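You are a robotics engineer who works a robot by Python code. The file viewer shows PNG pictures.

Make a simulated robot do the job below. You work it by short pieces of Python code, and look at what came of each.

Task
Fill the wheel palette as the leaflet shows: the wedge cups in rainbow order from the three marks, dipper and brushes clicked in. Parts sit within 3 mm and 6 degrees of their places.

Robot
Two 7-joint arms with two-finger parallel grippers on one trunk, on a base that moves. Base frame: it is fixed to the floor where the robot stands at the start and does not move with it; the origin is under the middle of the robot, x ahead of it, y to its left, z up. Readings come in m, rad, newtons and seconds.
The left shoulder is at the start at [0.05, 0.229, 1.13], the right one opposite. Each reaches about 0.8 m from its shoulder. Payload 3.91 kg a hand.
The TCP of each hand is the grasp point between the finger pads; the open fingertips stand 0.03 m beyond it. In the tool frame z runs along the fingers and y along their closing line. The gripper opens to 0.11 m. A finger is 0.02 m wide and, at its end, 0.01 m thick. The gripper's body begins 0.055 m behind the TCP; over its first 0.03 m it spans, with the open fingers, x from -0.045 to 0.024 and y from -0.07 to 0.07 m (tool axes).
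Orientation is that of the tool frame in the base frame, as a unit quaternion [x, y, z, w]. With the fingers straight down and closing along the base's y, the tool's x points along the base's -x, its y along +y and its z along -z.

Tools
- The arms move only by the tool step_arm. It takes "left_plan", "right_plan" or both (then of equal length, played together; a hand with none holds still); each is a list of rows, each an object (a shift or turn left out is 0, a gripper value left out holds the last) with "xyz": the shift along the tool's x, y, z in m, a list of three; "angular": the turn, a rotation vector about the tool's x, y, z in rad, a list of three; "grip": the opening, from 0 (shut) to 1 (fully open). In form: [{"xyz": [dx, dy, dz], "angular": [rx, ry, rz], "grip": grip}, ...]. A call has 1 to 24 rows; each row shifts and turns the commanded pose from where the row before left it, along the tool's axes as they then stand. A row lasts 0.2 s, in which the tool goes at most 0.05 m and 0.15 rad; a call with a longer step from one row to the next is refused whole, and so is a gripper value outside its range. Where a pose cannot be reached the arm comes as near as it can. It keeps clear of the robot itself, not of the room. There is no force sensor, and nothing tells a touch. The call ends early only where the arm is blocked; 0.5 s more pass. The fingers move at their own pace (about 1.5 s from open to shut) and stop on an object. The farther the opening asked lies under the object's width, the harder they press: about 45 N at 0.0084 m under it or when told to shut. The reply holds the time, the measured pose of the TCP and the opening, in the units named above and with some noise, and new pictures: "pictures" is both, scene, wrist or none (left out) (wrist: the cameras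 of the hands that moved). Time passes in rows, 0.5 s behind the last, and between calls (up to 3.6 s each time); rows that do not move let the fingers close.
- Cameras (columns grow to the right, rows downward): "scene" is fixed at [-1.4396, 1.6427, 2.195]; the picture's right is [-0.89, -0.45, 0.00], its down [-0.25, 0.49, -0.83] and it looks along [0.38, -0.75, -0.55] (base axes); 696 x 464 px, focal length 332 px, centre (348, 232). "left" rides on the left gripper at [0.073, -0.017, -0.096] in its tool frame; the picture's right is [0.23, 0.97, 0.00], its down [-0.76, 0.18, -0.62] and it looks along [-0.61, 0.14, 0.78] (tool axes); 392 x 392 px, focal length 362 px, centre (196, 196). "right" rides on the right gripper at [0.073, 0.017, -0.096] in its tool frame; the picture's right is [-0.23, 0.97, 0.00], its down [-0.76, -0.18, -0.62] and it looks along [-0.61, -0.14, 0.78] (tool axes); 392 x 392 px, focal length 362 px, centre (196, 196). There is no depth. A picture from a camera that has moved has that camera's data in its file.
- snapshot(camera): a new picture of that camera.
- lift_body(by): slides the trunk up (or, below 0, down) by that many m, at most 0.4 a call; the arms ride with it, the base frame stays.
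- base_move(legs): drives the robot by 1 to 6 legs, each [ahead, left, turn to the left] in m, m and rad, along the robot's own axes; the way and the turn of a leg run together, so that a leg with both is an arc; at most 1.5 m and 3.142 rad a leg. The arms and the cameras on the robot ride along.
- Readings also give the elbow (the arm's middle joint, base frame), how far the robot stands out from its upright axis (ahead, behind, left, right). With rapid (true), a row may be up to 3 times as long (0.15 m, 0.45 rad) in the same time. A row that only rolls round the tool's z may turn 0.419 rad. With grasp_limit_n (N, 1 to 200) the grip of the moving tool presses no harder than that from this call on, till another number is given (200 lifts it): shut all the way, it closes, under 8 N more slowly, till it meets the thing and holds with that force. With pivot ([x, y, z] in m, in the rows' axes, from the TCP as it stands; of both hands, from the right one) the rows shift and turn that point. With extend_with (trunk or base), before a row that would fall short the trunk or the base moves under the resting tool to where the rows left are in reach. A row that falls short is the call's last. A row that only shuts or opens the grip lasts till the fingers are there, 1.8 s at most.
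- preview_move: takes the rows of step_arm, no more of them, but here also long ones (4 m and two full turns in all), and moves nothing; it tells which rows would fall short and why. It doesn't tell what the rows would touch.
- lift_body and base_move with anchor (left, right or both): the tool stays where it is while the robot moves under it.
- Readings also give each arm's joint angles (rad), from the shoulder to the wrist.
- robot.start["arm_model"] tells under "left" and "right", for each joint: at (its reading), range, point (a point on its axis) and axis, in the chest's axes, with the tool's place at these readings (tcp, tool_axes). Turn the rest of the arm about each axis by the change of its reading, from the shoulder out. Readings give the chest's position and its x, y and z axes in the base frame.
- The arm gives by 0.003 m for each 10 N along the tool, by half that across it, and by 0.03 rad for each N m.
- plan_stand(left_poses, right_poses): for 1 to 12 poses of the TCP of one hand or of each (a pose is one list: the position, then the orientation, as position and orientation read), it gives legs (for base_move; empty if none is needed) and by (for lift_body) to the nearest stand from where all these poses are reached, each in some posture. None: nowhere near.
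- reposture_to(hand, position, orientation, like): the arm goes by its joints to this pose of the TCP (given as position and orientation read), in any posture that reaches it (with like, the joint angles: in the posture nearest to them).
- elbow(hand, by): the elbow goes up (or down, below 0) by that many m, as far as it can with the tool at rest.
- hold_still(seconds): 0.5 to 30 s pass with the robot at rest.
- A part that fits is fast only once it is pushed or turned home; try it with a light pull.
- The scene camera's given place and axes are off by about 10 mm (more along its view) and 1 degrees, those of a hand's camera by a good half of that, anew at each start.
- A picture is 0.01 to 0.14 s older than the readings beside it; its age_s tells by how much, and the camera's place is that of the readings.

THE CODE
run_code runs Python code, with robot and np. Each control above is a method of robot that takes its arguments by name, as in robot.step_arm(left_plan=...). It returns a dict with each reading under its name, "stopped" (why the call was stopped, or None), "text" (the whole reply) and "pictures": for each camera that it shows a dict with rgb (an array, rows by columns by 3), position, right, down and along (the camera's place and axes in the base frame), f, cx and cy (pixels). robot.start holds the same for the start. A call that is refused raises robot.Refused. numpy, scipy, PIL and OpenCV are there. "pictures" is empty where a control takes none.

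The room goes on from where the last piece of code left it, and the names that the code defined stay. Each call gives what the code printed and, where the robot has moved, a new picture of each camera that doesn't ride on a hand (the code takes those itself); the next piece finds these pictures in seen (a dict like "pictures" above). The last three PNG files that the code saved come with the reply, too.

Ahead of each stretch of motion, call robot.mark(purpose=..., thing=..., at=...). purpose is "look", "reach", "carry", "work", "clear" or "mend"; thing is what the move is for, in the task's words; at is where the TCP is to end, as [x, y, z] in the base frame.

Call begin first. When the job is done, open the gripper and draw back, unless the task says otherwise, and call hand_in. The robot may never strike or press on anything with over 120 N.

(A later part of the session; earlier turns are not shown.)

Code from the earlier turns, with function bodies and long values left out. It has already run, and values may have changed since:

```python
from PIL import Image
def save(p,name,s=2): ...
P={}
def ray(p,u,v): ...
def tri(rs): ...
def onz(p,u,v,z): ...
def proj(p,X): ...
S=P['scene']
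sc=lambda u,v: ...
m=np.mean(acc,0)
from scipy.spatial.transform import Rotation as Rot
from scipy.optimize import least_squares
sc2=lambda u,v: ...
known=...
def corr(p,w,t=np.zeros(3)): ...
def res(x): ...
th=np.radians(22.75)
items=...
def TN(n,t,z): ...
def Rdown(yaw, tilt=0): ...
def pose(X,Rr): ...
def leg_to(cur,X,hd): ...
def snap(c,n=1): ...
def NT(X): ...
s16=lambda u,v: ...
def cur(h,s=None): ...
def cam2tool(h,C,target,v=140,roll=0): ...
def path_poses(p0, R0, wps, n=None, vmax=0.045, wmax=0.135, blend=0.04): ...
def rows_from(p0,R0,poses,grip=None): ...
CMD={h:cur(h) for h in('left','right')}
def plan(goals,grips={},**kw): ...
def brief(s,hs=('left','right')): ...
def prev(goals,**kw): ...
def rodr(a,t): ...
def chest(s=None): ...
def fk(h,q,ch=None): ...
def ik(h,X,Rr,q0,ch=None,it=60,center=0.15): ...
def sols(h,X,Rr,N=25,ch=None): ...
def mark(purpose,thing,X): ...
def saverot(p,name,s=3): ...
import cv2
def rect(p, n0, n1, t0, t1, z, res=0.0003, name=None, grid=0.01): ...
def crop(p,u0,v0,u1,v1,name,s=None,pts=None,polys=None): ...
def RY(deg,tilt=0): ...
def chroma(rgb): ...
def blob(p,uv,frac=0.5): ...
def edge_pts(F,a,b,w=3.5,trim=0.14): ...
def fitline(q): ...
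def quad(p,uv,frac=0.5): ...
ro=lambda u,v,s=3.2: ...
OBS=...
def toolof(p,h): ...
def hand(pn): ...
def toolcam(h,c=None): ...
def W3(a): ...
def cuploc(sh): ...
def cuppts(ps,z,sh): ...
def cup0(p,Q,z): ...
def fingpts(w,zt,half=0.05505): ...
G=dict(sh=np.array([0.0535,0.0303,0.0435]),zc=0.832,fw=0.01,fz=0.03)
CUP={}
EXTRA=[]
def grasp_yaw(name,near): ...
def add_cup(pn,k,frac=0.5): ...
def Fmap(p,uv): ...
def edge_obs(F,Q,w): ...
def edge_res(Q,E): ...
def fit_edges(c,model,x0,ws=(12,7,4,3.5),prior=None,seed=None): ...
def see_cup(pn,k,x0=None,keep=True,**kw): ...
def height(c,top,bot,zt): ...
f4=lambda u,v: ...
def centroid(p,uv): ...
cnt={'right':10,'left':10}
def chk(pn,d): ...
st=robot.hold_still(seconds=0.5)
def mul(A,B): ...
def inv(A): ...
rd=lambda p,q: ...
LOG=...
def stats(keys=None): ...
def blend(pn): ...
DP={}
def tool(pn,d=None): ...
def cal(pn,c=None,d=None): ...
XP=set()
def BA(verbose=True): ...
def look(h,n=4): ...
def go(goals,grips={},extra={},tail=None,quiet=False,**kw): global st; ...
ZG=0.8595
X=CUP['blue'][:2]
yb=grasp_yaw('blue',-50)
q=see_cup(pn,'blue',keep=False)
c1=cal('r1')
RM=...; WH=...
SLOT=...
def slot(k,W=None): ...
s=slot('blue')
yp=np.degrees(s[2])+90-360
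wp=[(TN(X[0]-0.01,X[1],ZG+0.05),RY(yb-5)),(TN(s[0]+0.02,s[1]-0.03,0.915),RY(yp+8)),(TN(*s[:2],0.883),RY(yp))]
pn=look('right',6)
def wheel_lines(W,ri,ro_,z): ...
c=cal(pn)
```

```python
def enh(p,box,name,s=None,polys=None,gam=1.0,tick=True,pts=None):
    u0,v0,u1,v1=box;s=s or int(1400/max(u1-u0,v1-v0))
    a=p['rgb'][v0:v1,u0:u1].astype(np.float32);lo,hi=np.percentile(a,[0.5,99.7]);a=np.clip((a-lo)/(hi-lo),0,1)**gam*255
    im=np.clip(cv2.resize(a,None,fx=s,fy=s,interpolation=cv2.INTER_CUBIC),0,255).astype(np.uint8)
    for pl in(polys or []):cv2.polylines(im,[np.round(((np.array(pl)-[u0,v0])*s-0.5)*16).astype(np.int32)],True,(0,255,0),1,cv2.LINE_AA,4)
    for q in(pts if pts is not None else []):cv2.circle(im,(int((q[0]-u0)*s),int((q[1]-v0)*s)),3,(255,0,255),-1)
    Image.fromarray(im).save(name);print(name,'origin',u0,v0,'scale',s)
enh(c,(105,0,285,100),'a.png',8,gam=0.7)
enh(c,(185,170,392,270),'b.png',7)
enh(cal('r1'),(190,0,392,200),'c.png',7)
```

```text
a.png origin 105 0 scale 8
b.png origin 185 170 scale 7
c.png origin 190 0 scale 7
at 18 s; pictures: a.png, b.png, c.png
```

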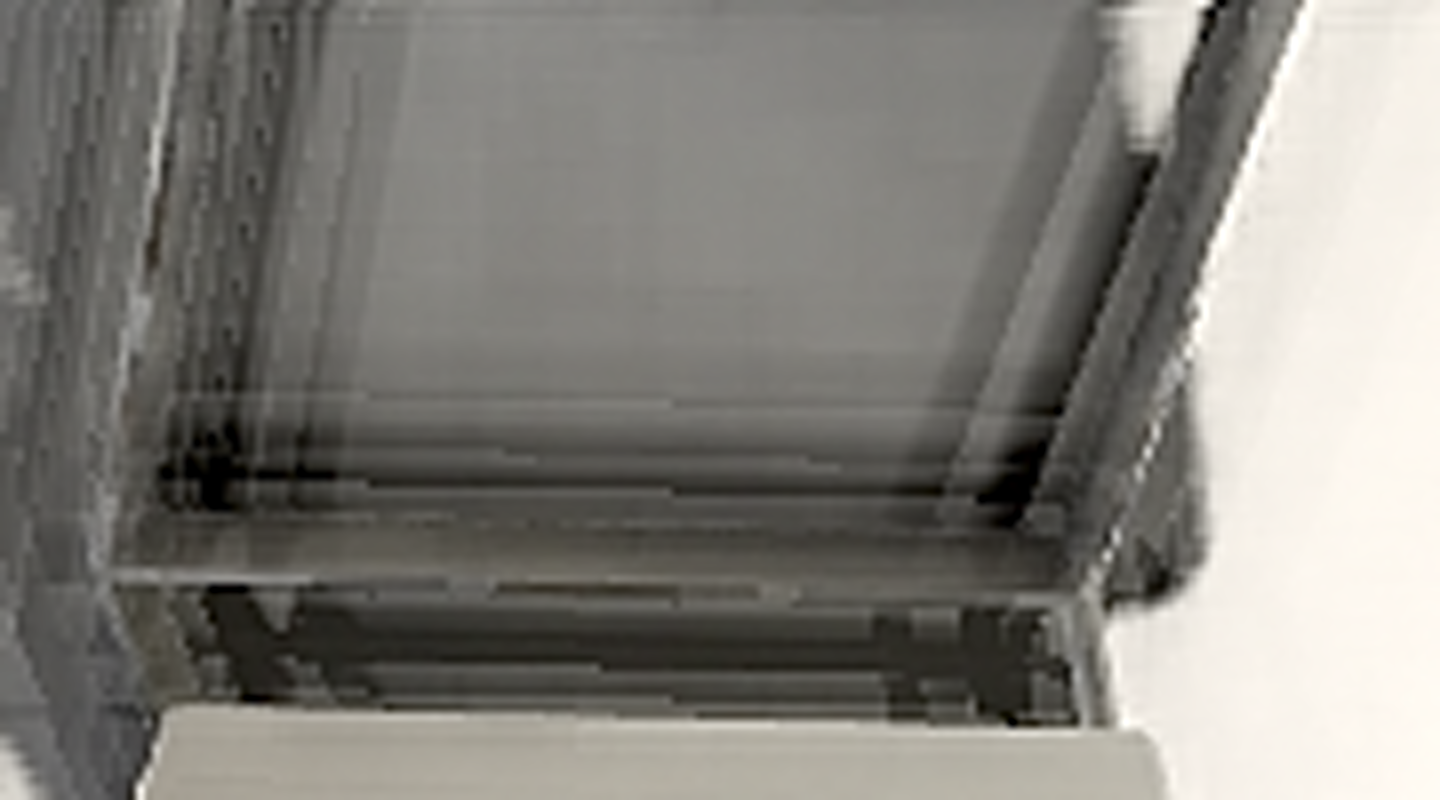

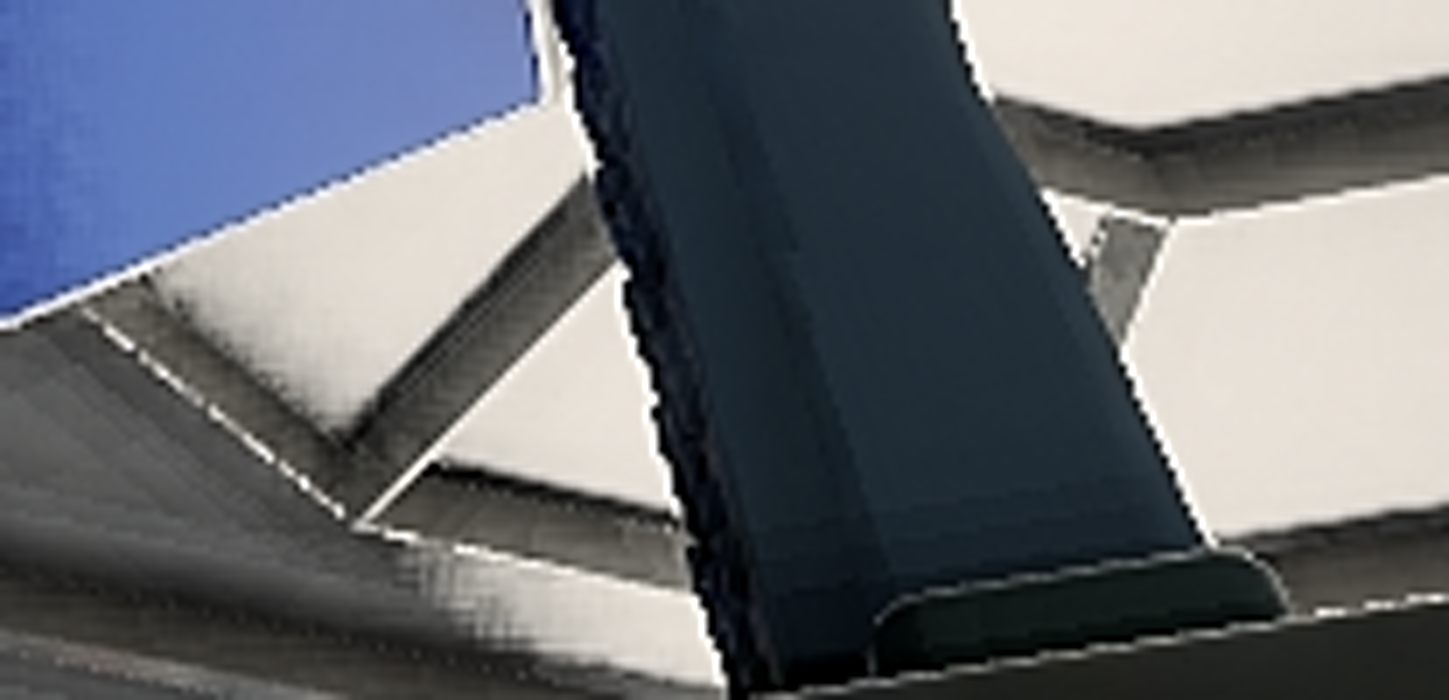

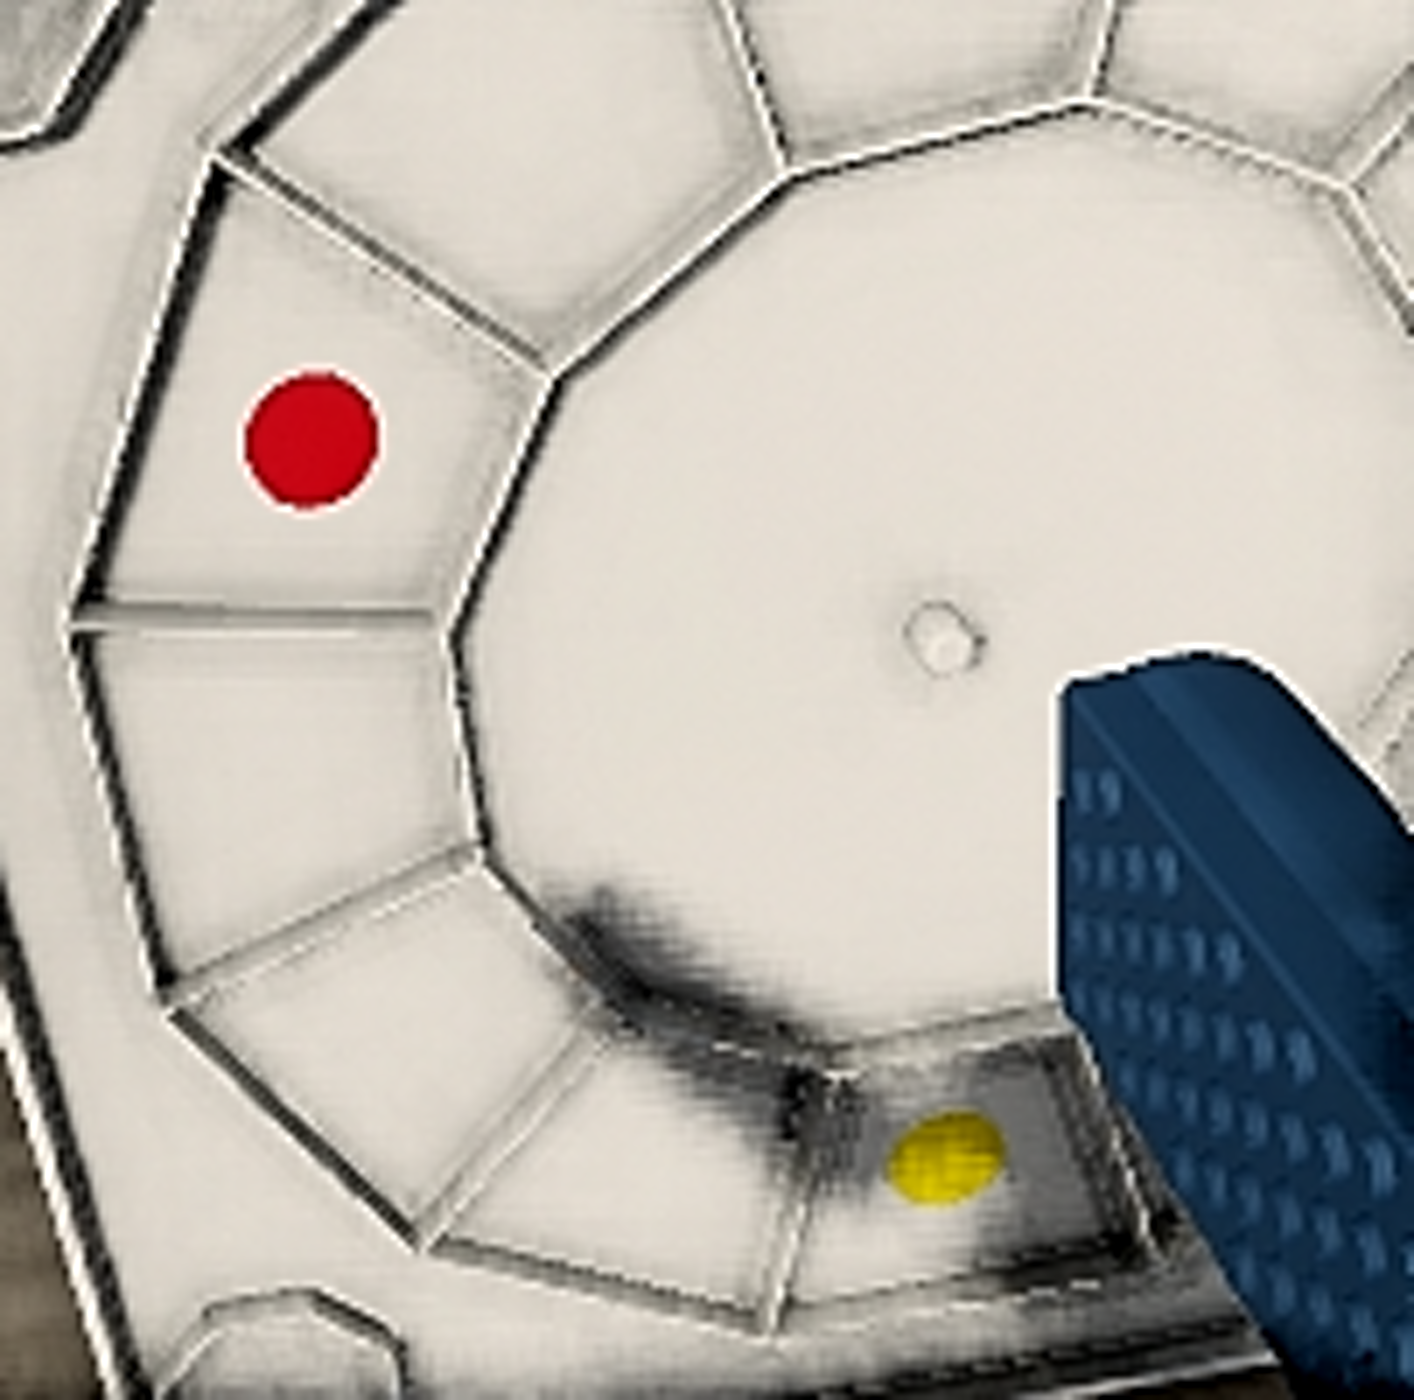

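```python
G.update(wh=WH.copy(),ri=0.0654,ro=0.115,zw=0.83,zf=0.824,rm=0.09)
def vtx(v,kind,deg):
    g=lambda k:np.atleast_1d(v[k])[0]
    W=v['wh'];a=W[2]+np.radians(deg)
    r,z={'i':(g('ri')/np.cos(np.pi/12),g('zw')),'o':(g('ro')/np.cos(np.pi/12),g('zw')),'m':(g('rm'),g('zf'))}[kind]
    return TN(W[0]+r*np.cos(a),W[1]+r*np.sin(a),z)
f7=lambda u,v:(u/7+190,v/7)
WOBS=[('r16','o',105,(117.5,71.8)),('r16','i',105,(241.0,75.0)),('r16','o',165,(235.3,244.9)),('r16','i',195,(352.9,201.6))]
for kind,dg,uv in [('o',-135,(213,152)),('o',-105,(72,626)),('o',-75,(165,1012)),('o',-45,(425,1252)),('o',-15,(770,1335)),('o',15,(1152,1268)),('i',-135,(552,375)),('i',-105,(447,635)),('i',-75,(480,865)),('i',-15,(835,1073)),('i',-165,(788,173)),('i',165,(1092,98)),('i',135,(1348,188))]:WOBS.append(('r1',kind,dg,f7(*uv)))
WOBS+=[('r1','m',-120,centroid(c1,(587/2.5,157/2.5))),('r1','m',0,centroid(c1,(813/2.5,414/2.5)))]
def wheel_res(v,C): return [('%s%s%d'%(pn,k,dg),(proj(C(pn),vtx(v,k,dg))-uv)/0.5) for pn,k,dg,uv in WOBS]+[('rm',(v['rm']-(v['ri']+v['ro'])/2)/0.001)]
# cup held in the hand: centred between the pads and square to them
def held_pts(y,sgn,sh=None):
    l=cuploc(G['sh'] if sh is None else sh);l=np.stack([l[:,1]*sgn,l[:,0]*sgn,l[:,2]],1)
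    return Rot.from_rotvec([y[4] if len(y)>4 else 0,y[5] if len(y)>5 else 0,y[3]]).apply(l)+np.array(y[:3])
HOBS=[]
def held_res(v,C):
    out=[]
    for h,k,sgn,Q in HOBS:
        y=v['h_'+k];out.append(('h'+k,np.r_[(proj(toolcam(h,v[h]),held_pts(y,sgn,v['sh']))-Q).ravel()/0.3,y[1]/0.0003,y[3]/0.004]))
    return out
Q15=quad(cal('r15'),(190,155));OBS.append(('r15','blueg',Q15))
HOBS.append(('right','blue',-1,Q15));G['h_blue']=np.array([0,0,0.0195,0.])
print(proj(toolcam('right'),held_pts(G['h_blue'],-1)),Q15)
EXTRA[:]=[wheel_res,held_res];XP|={'r16'}
v=BA(False);WH=G['wh'];RM=(G['ri']+G['ro'])/2
c=cal('r16');print(DP['r16']*1000,DP['r1']*1000)
print(height(c,np.array((235.3,244.0)),np.array((185+345/7,170+450/7)),G['zw']),height(c,np.array((352.5,200.8)),np.array((185+1150/7,170+150/7)),G['zw']))
def show_wheel(pn,name,more=[]):
    c=cal(pn)
    crop(c,0,0,392,300,name,3,polys=[proj(c,l) for l in wheel_lines(WH,G['ri'],G['ro'],G['zw']) if ((l-c['position'])@c['along']).min()>0.03]+more)
show_wheel('r16','a.png',[Q15])
```

```text
[[123.202  113.6526]
 [166.8414 223.1977]
 [262.533  184.4769]
 [251.9581 116.9417]] [[123.1161 113.0501]
 [167.0041 223.3857]
 [262.3595 184.5662]
 [251.5963 116.1824]]
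left [ 0.  0. -0. -0. -0.  0.] +- [4. 4. 4. 8. 8. 8.]
right [ 3.2 -0.6 -1.5  5.3 -7.   5.6] +- [0.3 0.4 0.7 1.9 1.9 2.1]
sh [0.0536 0.0305 0.0432] [0.29 0.18 0.22]
zc [0.8396] [1.14]
fw [0.0095] [0.14]
fz [0.0299] [0.69]
wh [0.6873 0.1568 0.0008] [0.66 0.47 2.48]
ri [0.0657] [0.25]
ro [0.1154] [0.41]
zw [0.8291] [1.21]
zf [0.8231] [1.47]
rm [0.0911] [0.48]
h_blue [ 0.0002 -0.      0.0194 -0.0021] [0.46 0.15 0.97 2.46]
r16o165:1.8
[ 1.6176 -0.1682  0.3768 -0.5989 -0.1067  0.5717] [-0.8912 -0.6352  0.5213 -0.5311  0.0203 -0.018 ]
0.008158598778177602 0.007541057292184158
at 18 s; pictures: a.png
```

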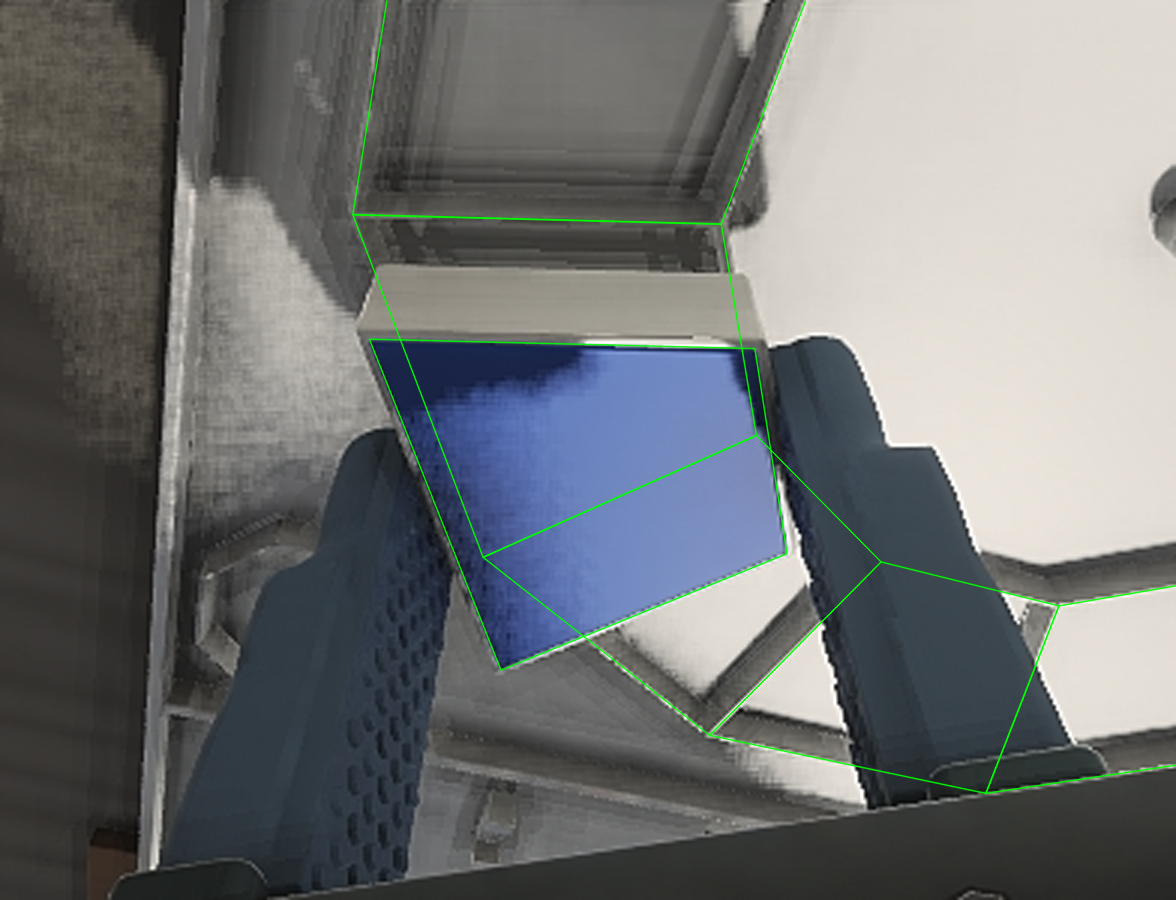

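```python
def place_goal(h,pn,k,y,sgn,z):
    Xp,Rt=tool(pn);W=NT(held_pts(y,sgn)@Rt.T+Xp);d=W[0]+W[1]-W[2]-W[3]
    s=slot(k);da=(s[2]-np.arctan2(d[1],d[0])+np.pi)%(2*np.pi)-np.pi;dx=s[:2]-W.mean(0)[:2]
    print('cup off slot by',(-dx*1000).round(1),'mm',np.degrees(-da).round(2),'deg; top z',W[:,2])
    Xn=CMD[h][0]+TN(*dx,0);Xn[2]=z
    return Xn,Rot.from_euler('z',da)*CMD[h][1]
ZP=ZG+0.003
gq=place_goal('right','r16','blue',G['h_blue'],-1,ZP)
go({'right':[(gq[0]+[0,0,0.012],gq[1]),gq]},vmax=0.008,blend=0.003)
pn=look('right');show_wheel(pn,'a.png',[Q15])
print(quad(cal(pn),(190,155))-Q15)
```

```text
cup off slot by [ 2.4 -2.9] mm -0.04 deg; top z [0.864  0.8641 0.8641 0.8641]
right NT [0.6416 0.234  0.8631] err [ 2.2642 -1.6055  0.6   ] rot err [-0.1   0.21 -0.08] w 0.0459 j [1.34, -0.237, -1.566, 1.215, -1.798, 1.548, 0.93] elb [ 0.5866 -0.0609  1.0648]
t 18.7 stopped None chest z 1.1306
r17 pic [0.4 0.3 0.6] [ 0.    0.19 -0.14] read [ 1.5 -2.4  0.6] [-0.01  0.23 -0.08]
[[-0.3666 -0.5537]
 [-0.06   -0.3408]
 [ 0.3208 -0.3654]
 [-0.4522  0.8168]]
at 19 s; pictures: scene, a.png
```

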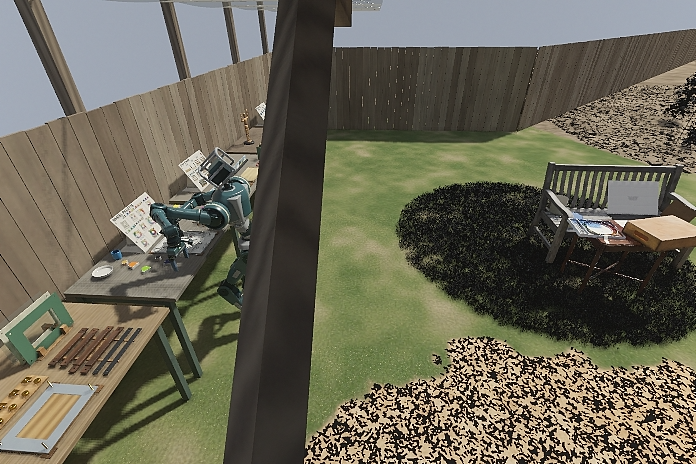

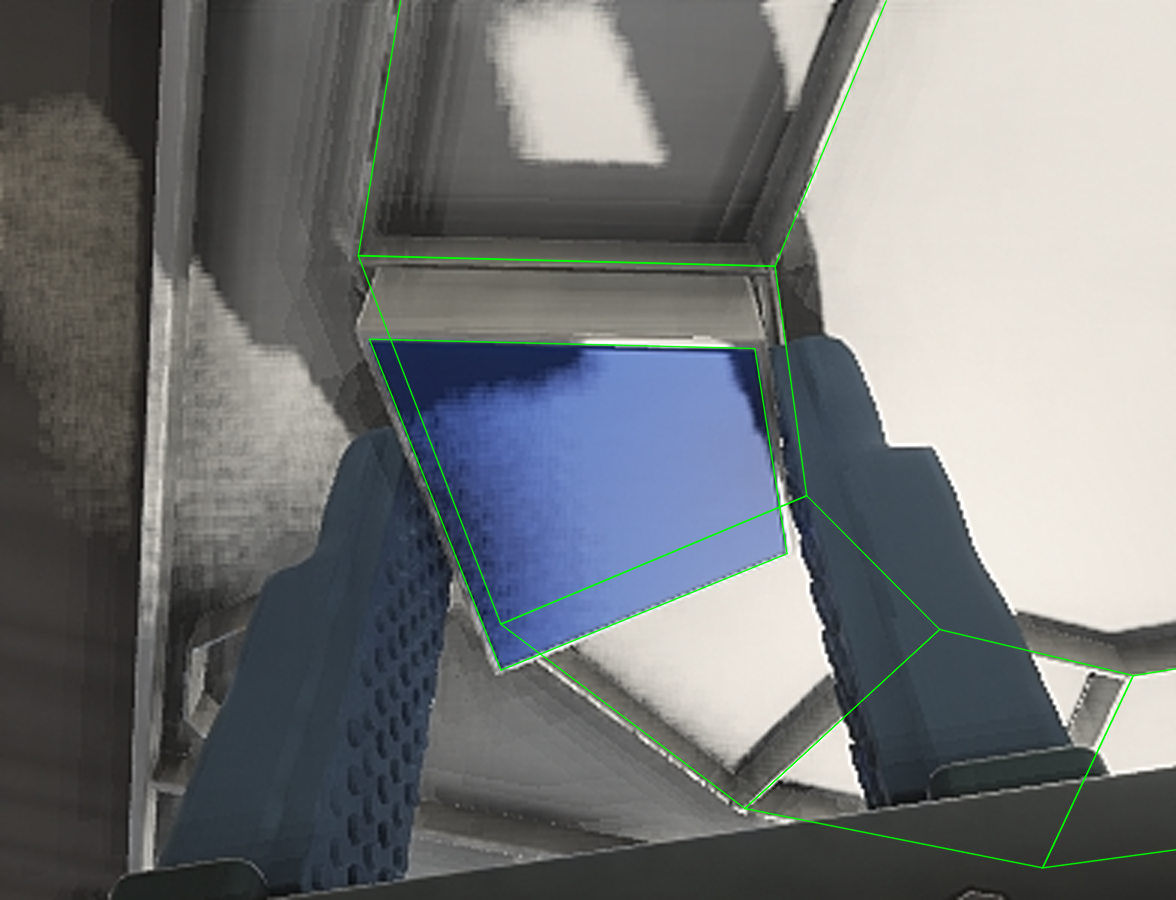

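```python
mark('clear','blue wedge cup',CMD['right'][0]+[0,0,0.05])
st=robot.step_arm(right_plan=[{'grip':0.62}]);brief(st,['right'])
pn=look('right');c=cal(pn)
Q=quad(c,(190,155));print(Q-Q15)
def fit_held(h,Q,sgn,y0=None):
    o=least_squares(lambda y:np.r_[(proj(toolcam(h),held_pts(y,sgn))-Q).ravel()/0.3,y[4:]/0.05],y0 if y0 is not None else [0,0,0.02,0,0,0],x_scale=0.001)
    print('in tool: xyz',(o.x[:3]*1000).round(2),'yaw,rx,ry',np.degrees(o.x[3:]).round(2),'rms',(o.fun[:8].std()*0.3).round(2));return o.x
fit_held('right',Q15,-1);fit_held('right',Q,-1)
show_wheel(pn,'a.png',[Q15])
# scene camera from the known cups
kn=[(TN(*CUP[k][:2],0.84),uv) for k,uv in [('yellow',sc2(432,195)),('verm',sc2(390,293)),('blue0',sc2(520,385)),('cyan',sc2(1008,278))]]+[(TN(0.8817,-0.1191,0.823),sc2(408,383)),(TN(*WH[:2],0.826),sc2(487,617)),(vtx(G,'m',0),sc2(340,620)),(vtx(G,'m',120),sc2(488,700)),(TN(0.429,0.717,0.8215),sc(757,1017))]+[(np.array(a),b) for a,b in known]
o=least_squares(lambda x:np.r_[np.concatenate([proj(corr(S,x[:3],x[3:]),a)-b for a,b in kn])/0.5,x[:3]/0.017,x[3:]/0.015],np.zeros(6));print(o.x,o.fun.round(1))
S2=corr(S,o.x[:3],o.x[3:])
for k,z in dict(navy=.84,black=.84,lime=.84,orange=.84,ochre=.84,mug=.84,plate=.83,purple=.84,magenta=.84,sienna=.84,leafBL=.822,palFL=.825,palFR=.825,palBL=.825,tBL=.8215).items():print(k,NT(onz(S2,*items[k],z)))
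rect(dict(S2,rgb=m),0.4,1.15,0.0,0.75,0.838,res=0.0007,name='b.png',grid=0.05);
```

```text
right NT [0.6394 0.2347 0.8605] err [-0.0358 -1.8055 -2.    ] rot err [-0.2   0.15 -0.08] w 0.068 j [1.34, -0.237, -1.567, 1.215, -1.799, 1.546, 0.93] elb [ 0.5854 -0.0616  1.0647]
t 19.5 stopped None chest z 1.1305
r18 pic [ 0.2 -0.7 -0.9] [ 0.03  0.12 -0.12] read [-0.7 -1.7 -2. ] [-0.13  0.22 -0.08]
[[-1.0953  0.3326]
 [-0.0031  1.2766]
 [ 0.9523  1.2397]
 [ 1.278   2.2667]]
in tool: xyz [ 0.1  -0.06 19.57] yaw,rx,ry [-0.22 -0.09 -0.46] rms 0.05
in tool: xyz [ 0.72  0.16 17.62] yaw,rx,ry [-0.11 -0.78  0.34] rms 0.37
[ 0.0114 -0.0186 -0.0018  0.0042 -0.0264  0.0005] [-0.6 -0.5 -0.2  0.2 -1.1  0.  -1.1 -1.8 -0.1 -0.2 -0.4  0.9  0.4  0.5  1.2  0.8  0.3 -1.5 -0.9 -0.6  0.2 -0.3  2.2  2.6  0.7 -1.1 -0.1  0.3 -1.8
  0. ]
navy [0.6446 0.3961 0.84  ]
black [0.7372 0.3575 0.84  ]
lime [0.7549 0.4734 0.84  ]
orange [0.8643 0.4353 0.84  ]
ochre [0.9376 0.4155 0.84  ]
mug [1.0246 0.374  0.84  ]
plate [1.03   0.5102 0.83  ]
purple [ 0.6174 -0.2632  0.84  ]
magenta [ 0.7204 -0.3177  0.84  ]
sienna [ 1.0424 -0.2792  0.84  ]
leafBL [0.8736 0.2925 0.822 ]
palFL [0.4601 0.2986 0.825 ]
palFR [0.4628 0.0237 0.825 ]
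palBL [0.8373 0.2902 0.825 ]
tBL [1.1427 0.6983 0.8215]
at 20 s; pictures: scene, a.png, b.png
```

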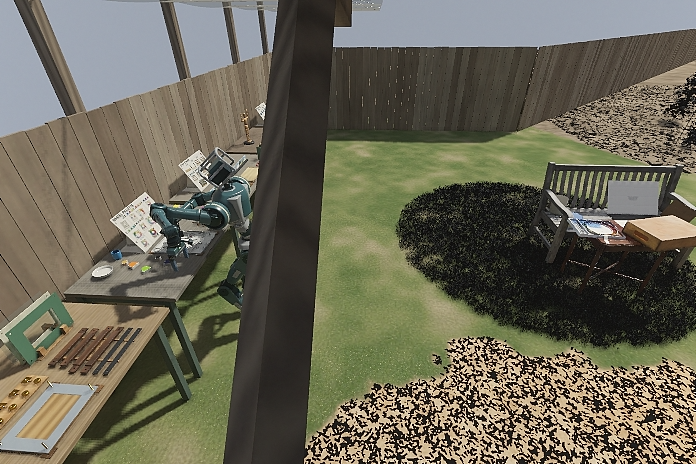

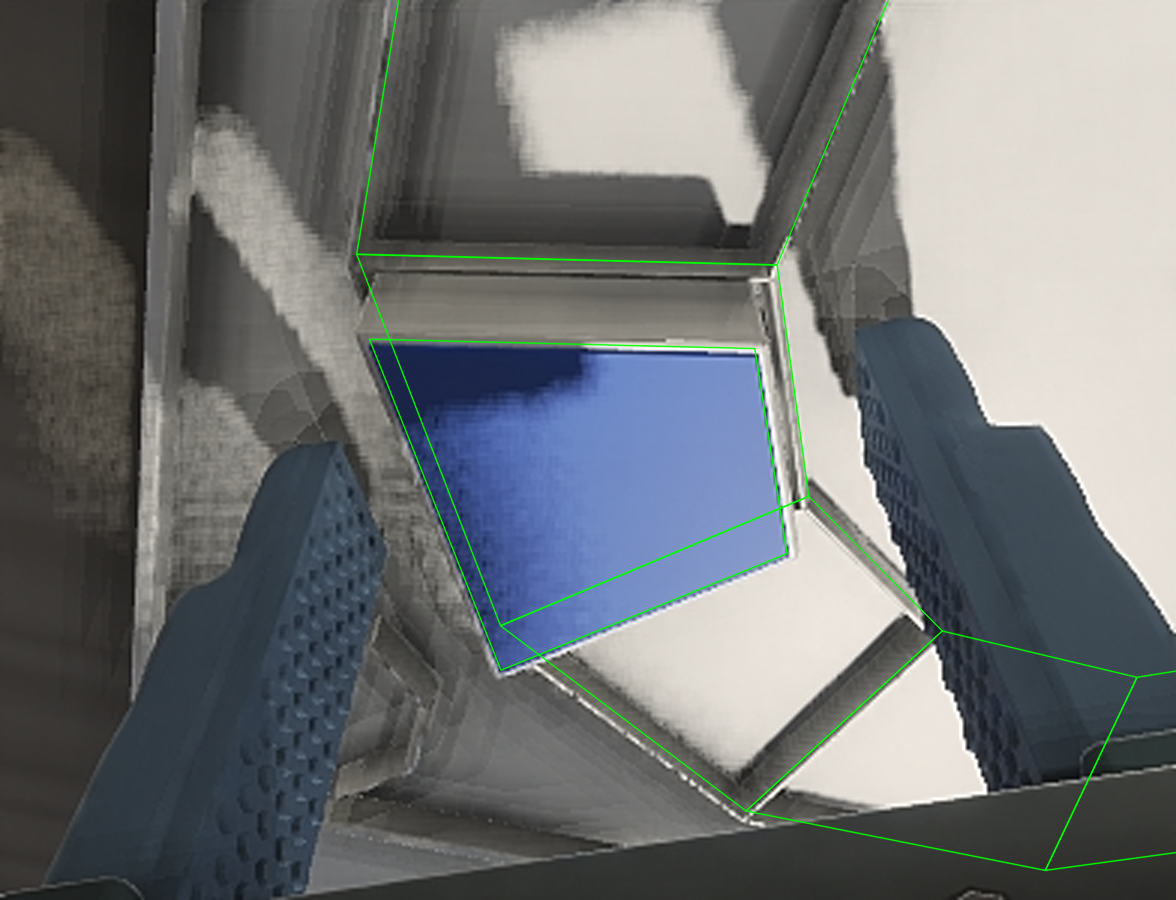

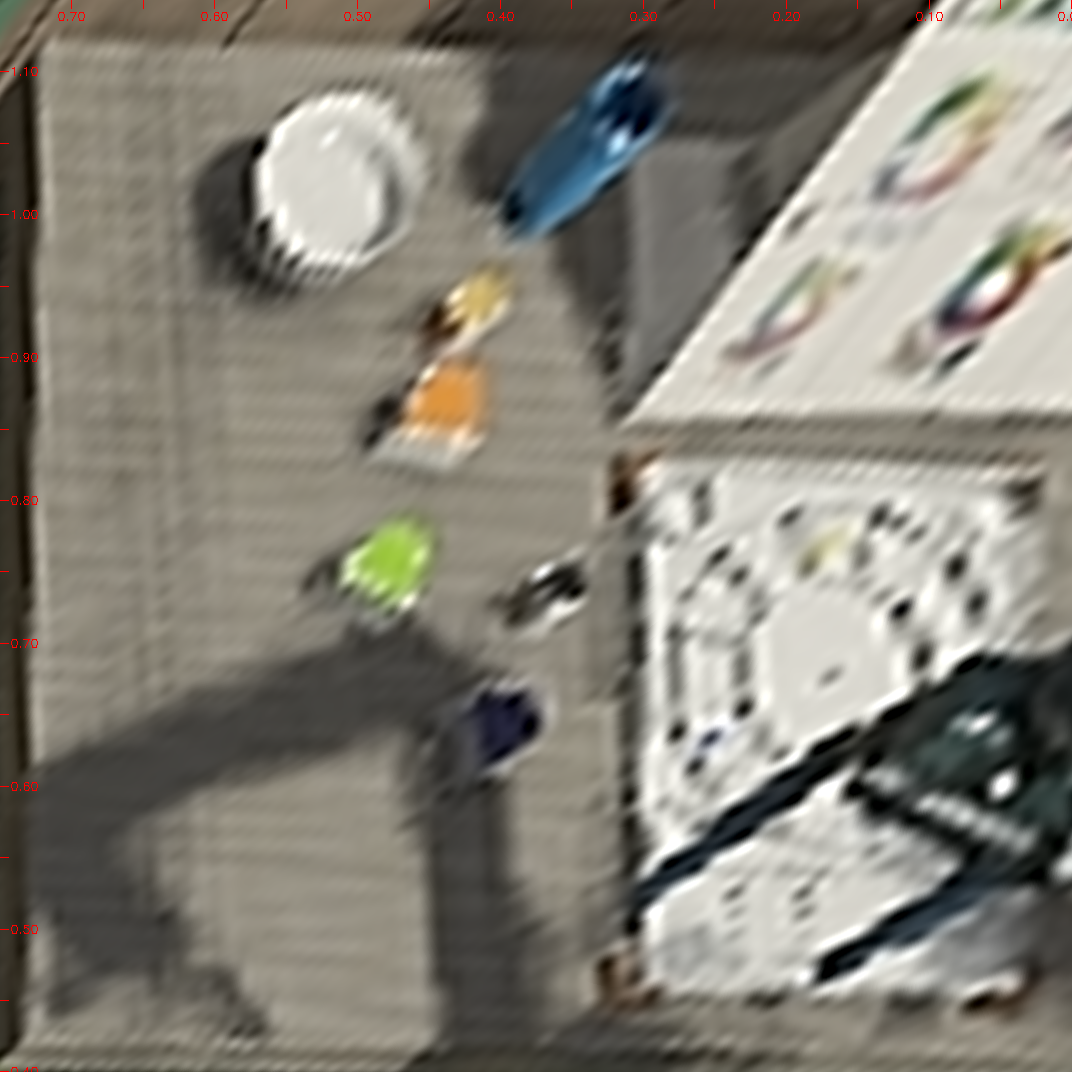

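```python
def standq(name,rp=None,lp=None):
    kw={}
    if lp:kw['left_poses']=lp
    if rp:kw['right_poses']=rp
    r=robot.plan_stand(**kw)
    if r['legs'] is None:print(name,None);return
    x,y,hd=st['robot x, y, heading']
    for a,l,t in r['legs']:x+=a*np.cos(hd)-l*np.sin(hd);y+=a*np.sin(hd)+l*np.cos(hd);hd+=t
    print(name,r['legs'],r['by'],'-> n,t,head',NT(np.array([x,y,0]))[:2].round(3),np.degrees(hd-th).round(0))
pk=lambda n,t,y=0,tl=0:pose(TN(n,t,0.86),RY(y,tl))
A_=[pk(0.979,-0.346,-90),pk(0.78,0.157,-90)]
standq('yellow',A_)
standq('yellow+orange',A_+[pk(0.865,0.435,90)])
standq('orange',[pk(0.865,0.435,90),pk(0.755,0.475,0),pk(0.53,-0.337,0),pk(0.72,-0.32,0)])
standq('pans',[pk(1.045,-0.275,-20,25),pk(0.8,0.05,-20,25),pk(0.938,0.415,30,20)])
standq('dish',[pk(1.02,0.52,0),pk(0.69,0.157,0)])
standq('dish tilt',[pk(1.02,0.52,20,20),pk(0.69,0.157,0,20)])
for n in (0.95,1.0,1.03,1.06,1.09):standq('n%.2f'%n,[pk(n,0.1,0)[:2]+[1.0]+pk(n,0.1,0)[3:]])
for n in (0.95,1.0,1.03,1.06,1.09):standq('n%.2f'%n,[pk(n,-0.25,0)])
```

```text
yellow [[0.0, -0.225, 0.0], [0.0, 0.0, 1.571]] 0.0 -> n,t,head [ 0.248 -0.151] 90.0
yellow+orange None
orange [[0.0, 0.0, 1.571]] -0.2 -> n,t,head [0.249 0.074] 90.0
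pans [[0.0, -0.075, 0.0], [0.0, 0.0, 1.571]] -0.1 -> n,t,head [ 0.249 -0.001] 90.0
dish [[0.0, 0.3, 0.0], [0.0, 0.0, 1.571]] -0.2 -> n,t,head [0.251 0.374] 90.0
dish tilt [[0.0, 0.3, 0.0], [0.0, 0.0, 1.571]] -0.2 -> n,t,head [0.251 0.374] 90.0
n0.95 [[0.0, -0.075, 0.0], [0.0, 0.0, 1.571]] 0.0 -> n,t,head [ 0.249 -0.001] 90.0
n1.00 [[0.0, -0.075, 0.0], [0.0, 0.0, 1.571]] 0.0 -> n,t,head [ 0.249 -0.001] 90.0
n1.03 [[0.0, -0.075, 0.0], [0.0, 0.0, 1.571]] 0.0 -> n,t,head [ 0.249 -0.001] 90.0
n1.06 None
n1.09 None
n0.95 [[0.0, -0.225, 0.0], [0.0, 0.0, 1.571]] -0.1 -> n,t,head [ 0.248 -0.151] 90.0
n1.00 [[0.0, -0.225, 0.0], [0.0, 0.0, 1.571]] -0.1 -> n,t,head [ 0.248 -0.151] 90.0
n1.03 [[0.0, -0.225, 0.0], [0.0, 0.0, 1.571]] -0.1 -> n,t,head [ 0.248 -0.151] 90.0
n1.06 None
n1.09 None
at 20 s; pictures: scene
```

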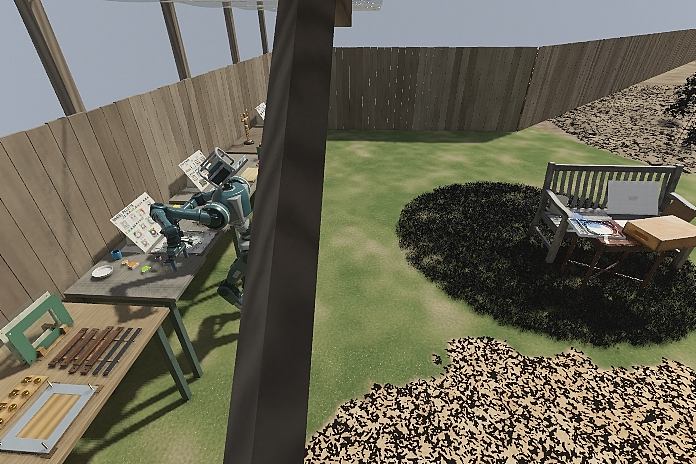

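```python
def chs(n,t,hd,z=1.13): return TN(n,t,z),Rot.from_euler('z',th+np.radians(hd)).as_matrix()
def best(X,ch,tilt=0,yaw=None,q0=(1.4,0.6,-1.55,1.4,-1.7,1.5,-0.5)):
    sh=ch[0]+ch[1]@[0.05,-0.229,0];d=NT(X-sh);b=np.degrees(np.arctan2(d[1],d[0]))
    q0=np.array(q0);hd=np.degrees(np.arctan2(ch[1][1,0],ch[1][0,0])-th);q0[1]=np.clip(0.6-np.radians(b-hd),-0.3,2.3)
    q,e,mg,pts=ik('right',X,RY(b-60 if yaw is None else yaw) if not tilt else RY(b,tilt),q0,ch,it=40)
    mg[3]=min(mg[3],q[3]-0.35);return (mg[:6].min() if e<0.002 else -1),q,pts
TK=dict(red=(0.871,-0.324),yel=(0.979,-0.346),verm=(0.934,-0.204),amb=(0.804,-0.194),org=(0.865,0.435),nav=(0.645,0.396),pur=(0.617,-0.263),mag=(0.72,-0.32),grn=(0.53,-0.338),cya=(0.52,-0.254),lim=(0.755,0.473),blk=(0.737,0.357),och=(0.938,0.415,20),gry=(1.045,-0.175,25),sie=(1.043,-0.279,25),dish=(1.02,0.52),mug=(1.02,0.375),w0=(0.777,0.157),w90=(0.687,0.247),w180=(0.597,0.157),w270=(0.687,0.067),peg=(0.5,0.06),clip=(0.49,0.2),br=(0.63,-0.1))
print(' '*22+' '.join('%5s'%k for k in TK))
for n,t,hd,z in [(0.26,0.0,45,1.13),(0.26,-0.05,45,1.13),(0.26,-0.05,60,1.13),(0.26,0.0,60,1.08),(0.26,0.08,60,1.13),(0.26,0.14,60,1.13),(0.26,0.14,50,1.13),(0.26,0.2,45,1.13),(0.26,0.12,60,1.08),(0.26,0.45,60,1.13),(0.26,0.4,70,1.13),(0.26,0.3,20,1.13)]:
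    ch=chs(n,t,hd,z);print('%.2f %5.2f %3d %.2f   '%(n,t,hd,z),' '.join('%5.2f'%best(TN(*a[:2],0.865),ch,*(a[2:]))[0] for a in TK.values()))
for hd in (30,45,60,75):
    cp,cR=chs(0.249,0.074,hd);Rr=Rot.from_matrix(cR)*Rot.from_quat([0,1,0,0])
    standq('probe %d'%hd,[pose(cp+cR@[0.05+0.56*np.cos(a),-0.229+0.56*np.sin(a),-0.19],Rr) for a in(0.3,-1.2)],[pose(cp+cR@[0.05+0.56*np.cos(a),0.229+0.56*np.sin(a),-0.19],Rr) for a in(-0.3,1.2)])
```

```text
red   yel  verm   amb   org   nav   pur   mag   grn   cya   lim   blk   och   gry   sie  dish   mug    w0   w90  w180  w270   peg  clip    br
0.26  0.00  45 1.13     0.61  0.51  0.69  0.50 -1.00  0.43 -1.00  0.19 -1.00 -1.00 -1.00  0.56 -1.00  0.90  0.80 -1.00 -1.00  0.58  0.58  0.36  0.30 -1.00  0.41 -1.00
0.26 -0.05  45 1.13     0.66  0.66  0.67  0.48 -1.00  0.01 -1.00  0.27 -1.00 -1.00 -1.00  0.02 -1.00  0.91  0.87 -1.00 -1.00  0.58  0.58  0.54  0.43  0.09  0.59 -1.00
0.26 -0.05  60 1.13     0.28  0.61  0.61  0.33 -1.00  0.57 -1.00  0.02 -1.00 -1.00 -1.00  0.57 -1.00  0.77  0.66 -1.00 -1.00  0.59  0.58  0.30  0.22 -1.00  0.38 -1.00
0.26  0.00  60 1.08     0.20  0.55  0.49  0.15 -1.00  0.51 -1.00 -1.00 -1.00 -1.00 -0.03  0.51  0.13  0.66  0.57 -1.00 -1.00  0.49  0.50  0.10  0.07 -1.00  0.16 -1.00
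0.26  0.08  60 1.13     0.22 -1.00  0.46  0.11  0.45  0.58 -1.00  0.02 -1.00 -1.00  0.57  0.58  0.67  0.65  0.61 -1.00 -1.00  0.41  0.35 -1.00 -1.00 -1.00 -1.00 -1.00
0.26  0.14  60 1.13     0.26 -1.00  0.43  0.07  0.58  0.55 -1.00  0.02 -1.00 -1.00  0.58  0.58  0.90  0.62  0.36 -1.00 -1.00  0.33  0.19 -1.00 -1.00 -1.00 -1.00  0.03
0.26  0.14  50 1.13     0.46 -1.00  0.67  0.28  0.51  0.58  0.00  0.05 -1.00 -1.00  0.57  0.58  0.69  0.75  0.42 -1.00 -1.00  0.43  0.33 -1.00  0.03 -1.00 -1.00 -1.00
0.26  0.20  45 1.13     0.44 -1.00  0.63  0.36  0.57  0.58  0.02  0.13 -1.00 -1.00  0.58  0.58  0.81  0.56 -1.00 -1.00 -1.00  0.42  0.26 -1.00  0.05 -1.00 -1.00  0.04
0.26  0.12  60 1.08     0.22 -1.00  0.40  0.00  0.49  0.51 -1.00 -1.00 -1.00 -1.00  0.50  0.49  0.80  0.57  0.52 -1.00 -1.00  0.32  0.21 -1.00 -1.00 -1.00 -1.00 -1.00
0.26  0.45  60 1.13    -1.00 -1.00 -1.00 -1.00  0.64 -1.00 -1.00 -1.00 -1.00 -1.00  0.26  0.14  0.67 -1.00 -1.00  0.61  0.68  0.05  0.03 -1.00  0.00 -1.00 -1.00 -1.00
0.26  0.40  70 1.13    -1.00 -1.00 -1.00 -1.00  0.61 -1.00 -1.00 -1.00 -1.00 -1.00  0.24  0.10  0.58 -1.00 -1.00  0.64  0.73  0.02  0.05  0.07 -1.00 -1.00 -1.00 -1.00
0.26  0.30  20 1.13    -1.00 -1.00 -1.00  0.67  0.33  0.58  0.43  0.73  0.26  0.15  0.55  0.58  0.46 -1.00 -1.00 -1.00 -1.00  0.58  0.43  0.02  0.31 -1.00 -1.00  0.36
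probe 30 None
probe 45 None
probe 60 None
probe 75 None
at 20 s; pictures: scene
```

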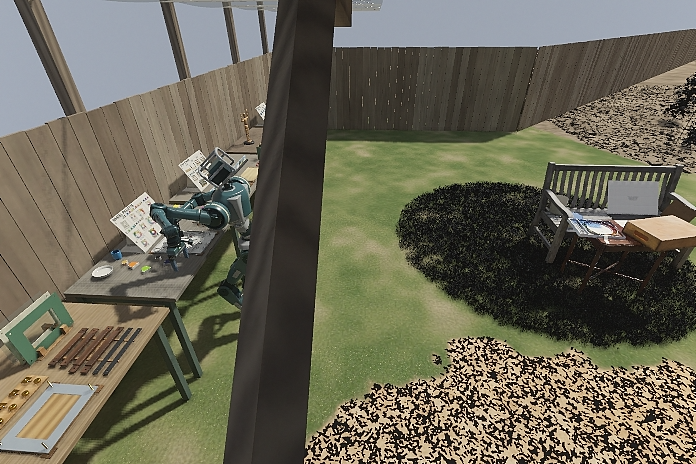

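```python
for hd in (15,30,45,60,75):
  for t in (0.0,0.3):
    cp,cR=chs(0.249,t,hd);Rr=Rot.from_matrix(cR)*Rot.from_quat([0,1,0,0])
    standq('probe %d t=%.1f'%(hd,t),[pose(cp+cR@[0.05+0.53*np.cos(a),-0.229+0.53*np.sin(a),-0.1],Rr) for a in(0.2,-0.7)],[pose(cp+cR@[0.05+0.53*np.cos(a),0.229+0.53*np.sin(a),-0.1],Rr) for a in(-0.2,0.7)])
for n in (0.87,0.89,0.91,0.93):standq('n%.2f'%n,[pk(n,-0.2,-60)])
```

```text
probe 15 t=0.0 [[0.0, 0.0, 0.262]] 0.1 -> n,t,head [0.249 0.074] 15.0
probe 15 t=0.3 [[0.0, 0.3, 0.0], [0.0, 0.0, 0.262]] 0.1 -> n,t,head [0.251 0.374] 15.0
probe 30 t=0.0 None
probe 30 t=0.3 None
probe 45 t=0.0 None
probe 45 t=0.3 None
probe 60 t=0.0 None
probe 60 t=0.3 None
probe 75 t=0.0 [[-0.075, 0.225, 0.0], [0.0, 0.0, 1.047]] 0.0 -> n,t,head [0.175 0.299] 60.0
probe 75 t=0.3 [[-0.075, 0.525, 0.0], [0.0, 0.0, 1.047]] 0.0 -> n,t,head [0.177 0.599] 60.0
n0.87 [[0.0, 0.0, 0.262]] -0.1 -> n,t,head [0.249 0.074] 15.0
n0.89 [[0.0, 0.0, 0.262]] -0.1 -> n,t,head [0.249 0.074] 15.0
n0.91 [[0.0, -0.15, 0.0], [0.0, 0.0, 1.571]] 0.0 -> n,t,head [ 0.248 -0.076] 90.0
n0.93 [[0.0, -0.15, 0.0], [0.0, 0.0, 1.571]] 0.0 -> n,t,head [ 0.248 -0.076] 90.0
at 20 s; pictures: scene
```

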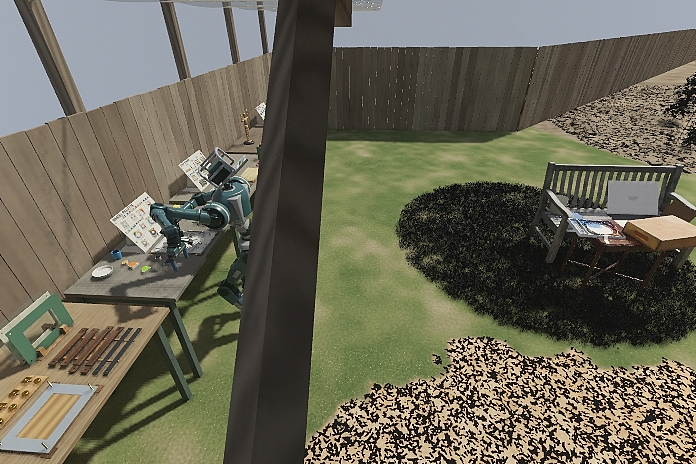

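```python
cR_=cal('right')
for uv in[(462,112),(358,192)]:print('leg foot',NT(onz(cR_,uv[0]/2.5,uv[1]/2.5,0)))
for uv in[(472,14),(615,52)]:print('leg foot L',NT(onz(cal('l1'),uv[0]/2.5,uv[1]/2.5,0)))
print(' '*22+' '.join('%5s'%k for k in TK))
for n,t,hd,z in [(0.21,-0.087,50,1.13),(0.21,-0.087,60,1.13),(0.21,-0.06,60,1.13),(0.21,-0.087,55,1.13)]:
    ch=chs(n,t,hd,z);print('%.2f %5.2f %3d %.2f   '%(n,t,hd,z),' '.join('%5.2f'%best(TN(*a[:2],0.865),ch,*(a[2:]))[0] for a in TK.values()))
ch=chs(0.21,-0.087,55)
for k,y in [('red',-85),('yellow',-90),('verm',-60),('verm',120),('amber',68),('amber',-112)]:
    pl=y+((SLOT[k]-np.degrees(CUP[k][2]))+180)%360-180
    print(k,y,best(TN(*CUP[k][:2],0.86),ch,yaw=y)[1].round(2),'place',round(pl),best(TN(*slot(k)[:2],0.86),ch,yaw=pl)[1].round(2))
Xc=CMD['right'][0];yr=grasp_yaw('red',-90)
wp=[(Xc+[0,0,0.06],CMD['right'][1]),(TN(0.84,-0.29,0.93),RY(yr))]
prev({'right':wp})
```

```text
leg foot [ 0.504  -0.3436  0.    ]
leg foot [ 0.5038 -0.5137  0.    ]
leg foot L [0.5045 0.6761 0.    ]
leg foot L [0.5062 0.8485 0.    ]
                        red   yel  verm   amb   org   nav   pur   mag   grn   cya   lim   blk   och   gry   sie  dish   mug    w0   w90  w180  w270   peg  clip    br
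0.21 -0.09  50 1.13     0.72  0.36  0.65  0.64 -1.00 -1.00 -1.00  0.33 -1.00 -1.00 -1.00 -1.00 -1.00  0.64  0.62 -1.00 -1.00  0.58  0.57  0.58  0.58  0.19  0.59  0.06
0.21 -0.09  60 1.13     0.46  0.40  0.74  0.52 -1.00  0.20 -1.00  0.09 -1.00 -1.00 -1.00  0.12 -1.00  0.76  0.69 -1.00 -1.00  0.59  0.58  0.51  0.45  0.05  0.54 -1.00
0.21 -0.06  60 1.13     0.43  0.30  0.75  0.46 -1.00  0.49  0.03  0.06 -1.00 -1.00 -1.00  0.43 -1.00  0.75  0.65 -1.00 -1.00  0.59  0.58  0.42  0.38 -1.00  0.44 -1.00
0.21 -0.09  55 1.13     0.59  0.40  0.69  0.60 -1.00 -1.00 -1.00  0.20 -1.00 -1.00 -1.00 -1.00 -1.00  0.71  0.66 -1.00 -1.00  0.58  0.58  0.57  0.52  0.12  0.58  0.01
red -85 [ 1.3   1.97 -1.7   1.49 -1.43  1.2  -1.21] place -210 [ 1.26  1.1  -1.49  2.08 -1.78  1.47  2.47]
yellow -90 [ 1.26  1.59 -1.68  0.73 -1.25  1.3  -1.51] place -91 [ 1.4   0.89 -1.57  1.4  -1.65  1.43 -0.08]
verm -60 [ 1.27  1.62 -1.56  1.27 -1.47  1.3  -1.49] place -181 [ 1.3   1.17 -1.52  1.99 -1.75  1.43  1.79]
verm 120 [ 1.27  1.62 -1.56  1.27 -1.47  1.3   1.65] place -1 [ 1.37  1.18 -1.59  1.99 -1.73  1.41 -1.34]
amber 68 [ 1.21  1.9  -1.58  1.91 -1.58  1.2  -3.  ] place 240 [ 1.37  1.04 -1.55  1.6  -1.68  1.42  0.49]
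amber -112 [ 1.22  1.9  -1.59  1.9  -1.58  1.2  -0.22] place 60 [ 1.43  1.04 -1.63  1.6  -1.65  1.39 -2.65]
15 rows
every row is in reach
at 20 s; pictures: scene
```

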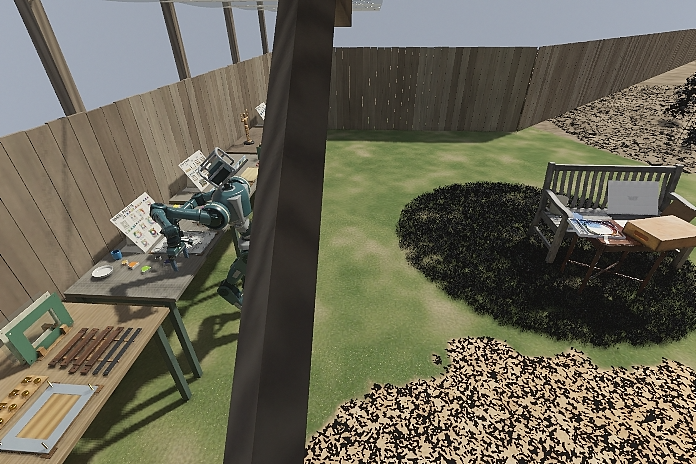

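```python
mark('reach','red wedge cup',TN(*CUP['red'][:2],ZG))
go({'right':wp},{'right':0.68})
pn=look('right');pn_before=pn
lg=leg_to(st['robot x, y, heading'],TN(0.21,-0.087,0),th+np.radians(55));print(lg)
st=robot.base_move(legs=[lg],anchor='right');print(st['text']);brief(st,['right'])
print(NT(np.array([*st['robot x, y, heading'][:2],0])),np.degrees(st['robot x, y, heading'][2]-th))
pn=look('right')
def show_cups(pn,ks,name='a.png',s=3):
    c=cal(pn);crop(c,0,0,392,320,name,s,polys=[proj(c,cuppts(CUP[k],G['zc'],G['sh'])) for k in ks])
show_cups(pn,['red','yellow'])
```

```text
right NT [ 0.8385 -0.2928  0.9296] err [-0.295  -3.1989 -0.4   ] rot err [ 0.    0.   -0.12] w 0.0751 j [1.491, 0.723, -1.445, 0.963, -1.662, 1.597, -1.428] elb [ 0.5442 -0.3416  1.1139]
t 23.0 stopped None chest z 1.1305
r19 pic [-1.  -2.5  1.7] [-0.03 -0.04 -0.15] read [-1.5 -2.8 -0.4] [ 0.    0.   -0.12]
[-0.11282297351713909, -0.1298373523355559, 0.9649934934255912]
time_s: 31.3
left_position: [-0.3244, 0.2303, 1.0579]
left_orientation: [-0.632, 0.775, -0.001, 0.0]
left_grip_width: 0.1102
left_joint angles: [1.955, 0.374, 1.278, 1.932, -1.955, -1.576, -2.36]
left_elbow: [-0.0636, 0.3799, 1.2376]
right_position: [0.8871, 0.0634, 0.9321]
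right_orientation: [0.512, 0.859, 0.002, -0.001]
right_grip_width: 0.0751
right_joint angles: [1.393, 2.086, -1.522, 1.712, -1.496, 1.452, -1.072]
right_elbow: [0.7077, -0.1771, 1.1529]
trunk travel left (down, up): [-0.349, 0.154]
robot x, y, heading: [0.2266, 0.0074, 1.366]
stands out: [0.38, 0.295, 0.655, 0.695]
chest position: [0.226, 0.0061, 1.1283]
chest axes: [[0.1996, 0.9799, 0.0001], [-0.9799, 0.1996, 0.0], [-0.0001, -0.0001, 1.0]]
right NT [ 0.8426 -0.2846  0.9321] err [0.305  6.0011 2.1   ] rot err [ 0.26 -0.02  0.3 ] w 0.0751 j [1.393, 2.086, -1.522, 1.712, -1.496, 1.452, -1.072] elb [ 0.5842 -0.437   1.1529]
t 31.3 stopped None chest z 1.1283
[ 0.2118 -0.0808  0.    ] 55.51603481487046
r20 pic [2.8 5.9 0.3] [ 0.14 -0.15  0.28] read [2.6 5.4 2.1] [ 0.23 -0.12  0.3 ]
at 31 s; pictures: scene, a.png
```

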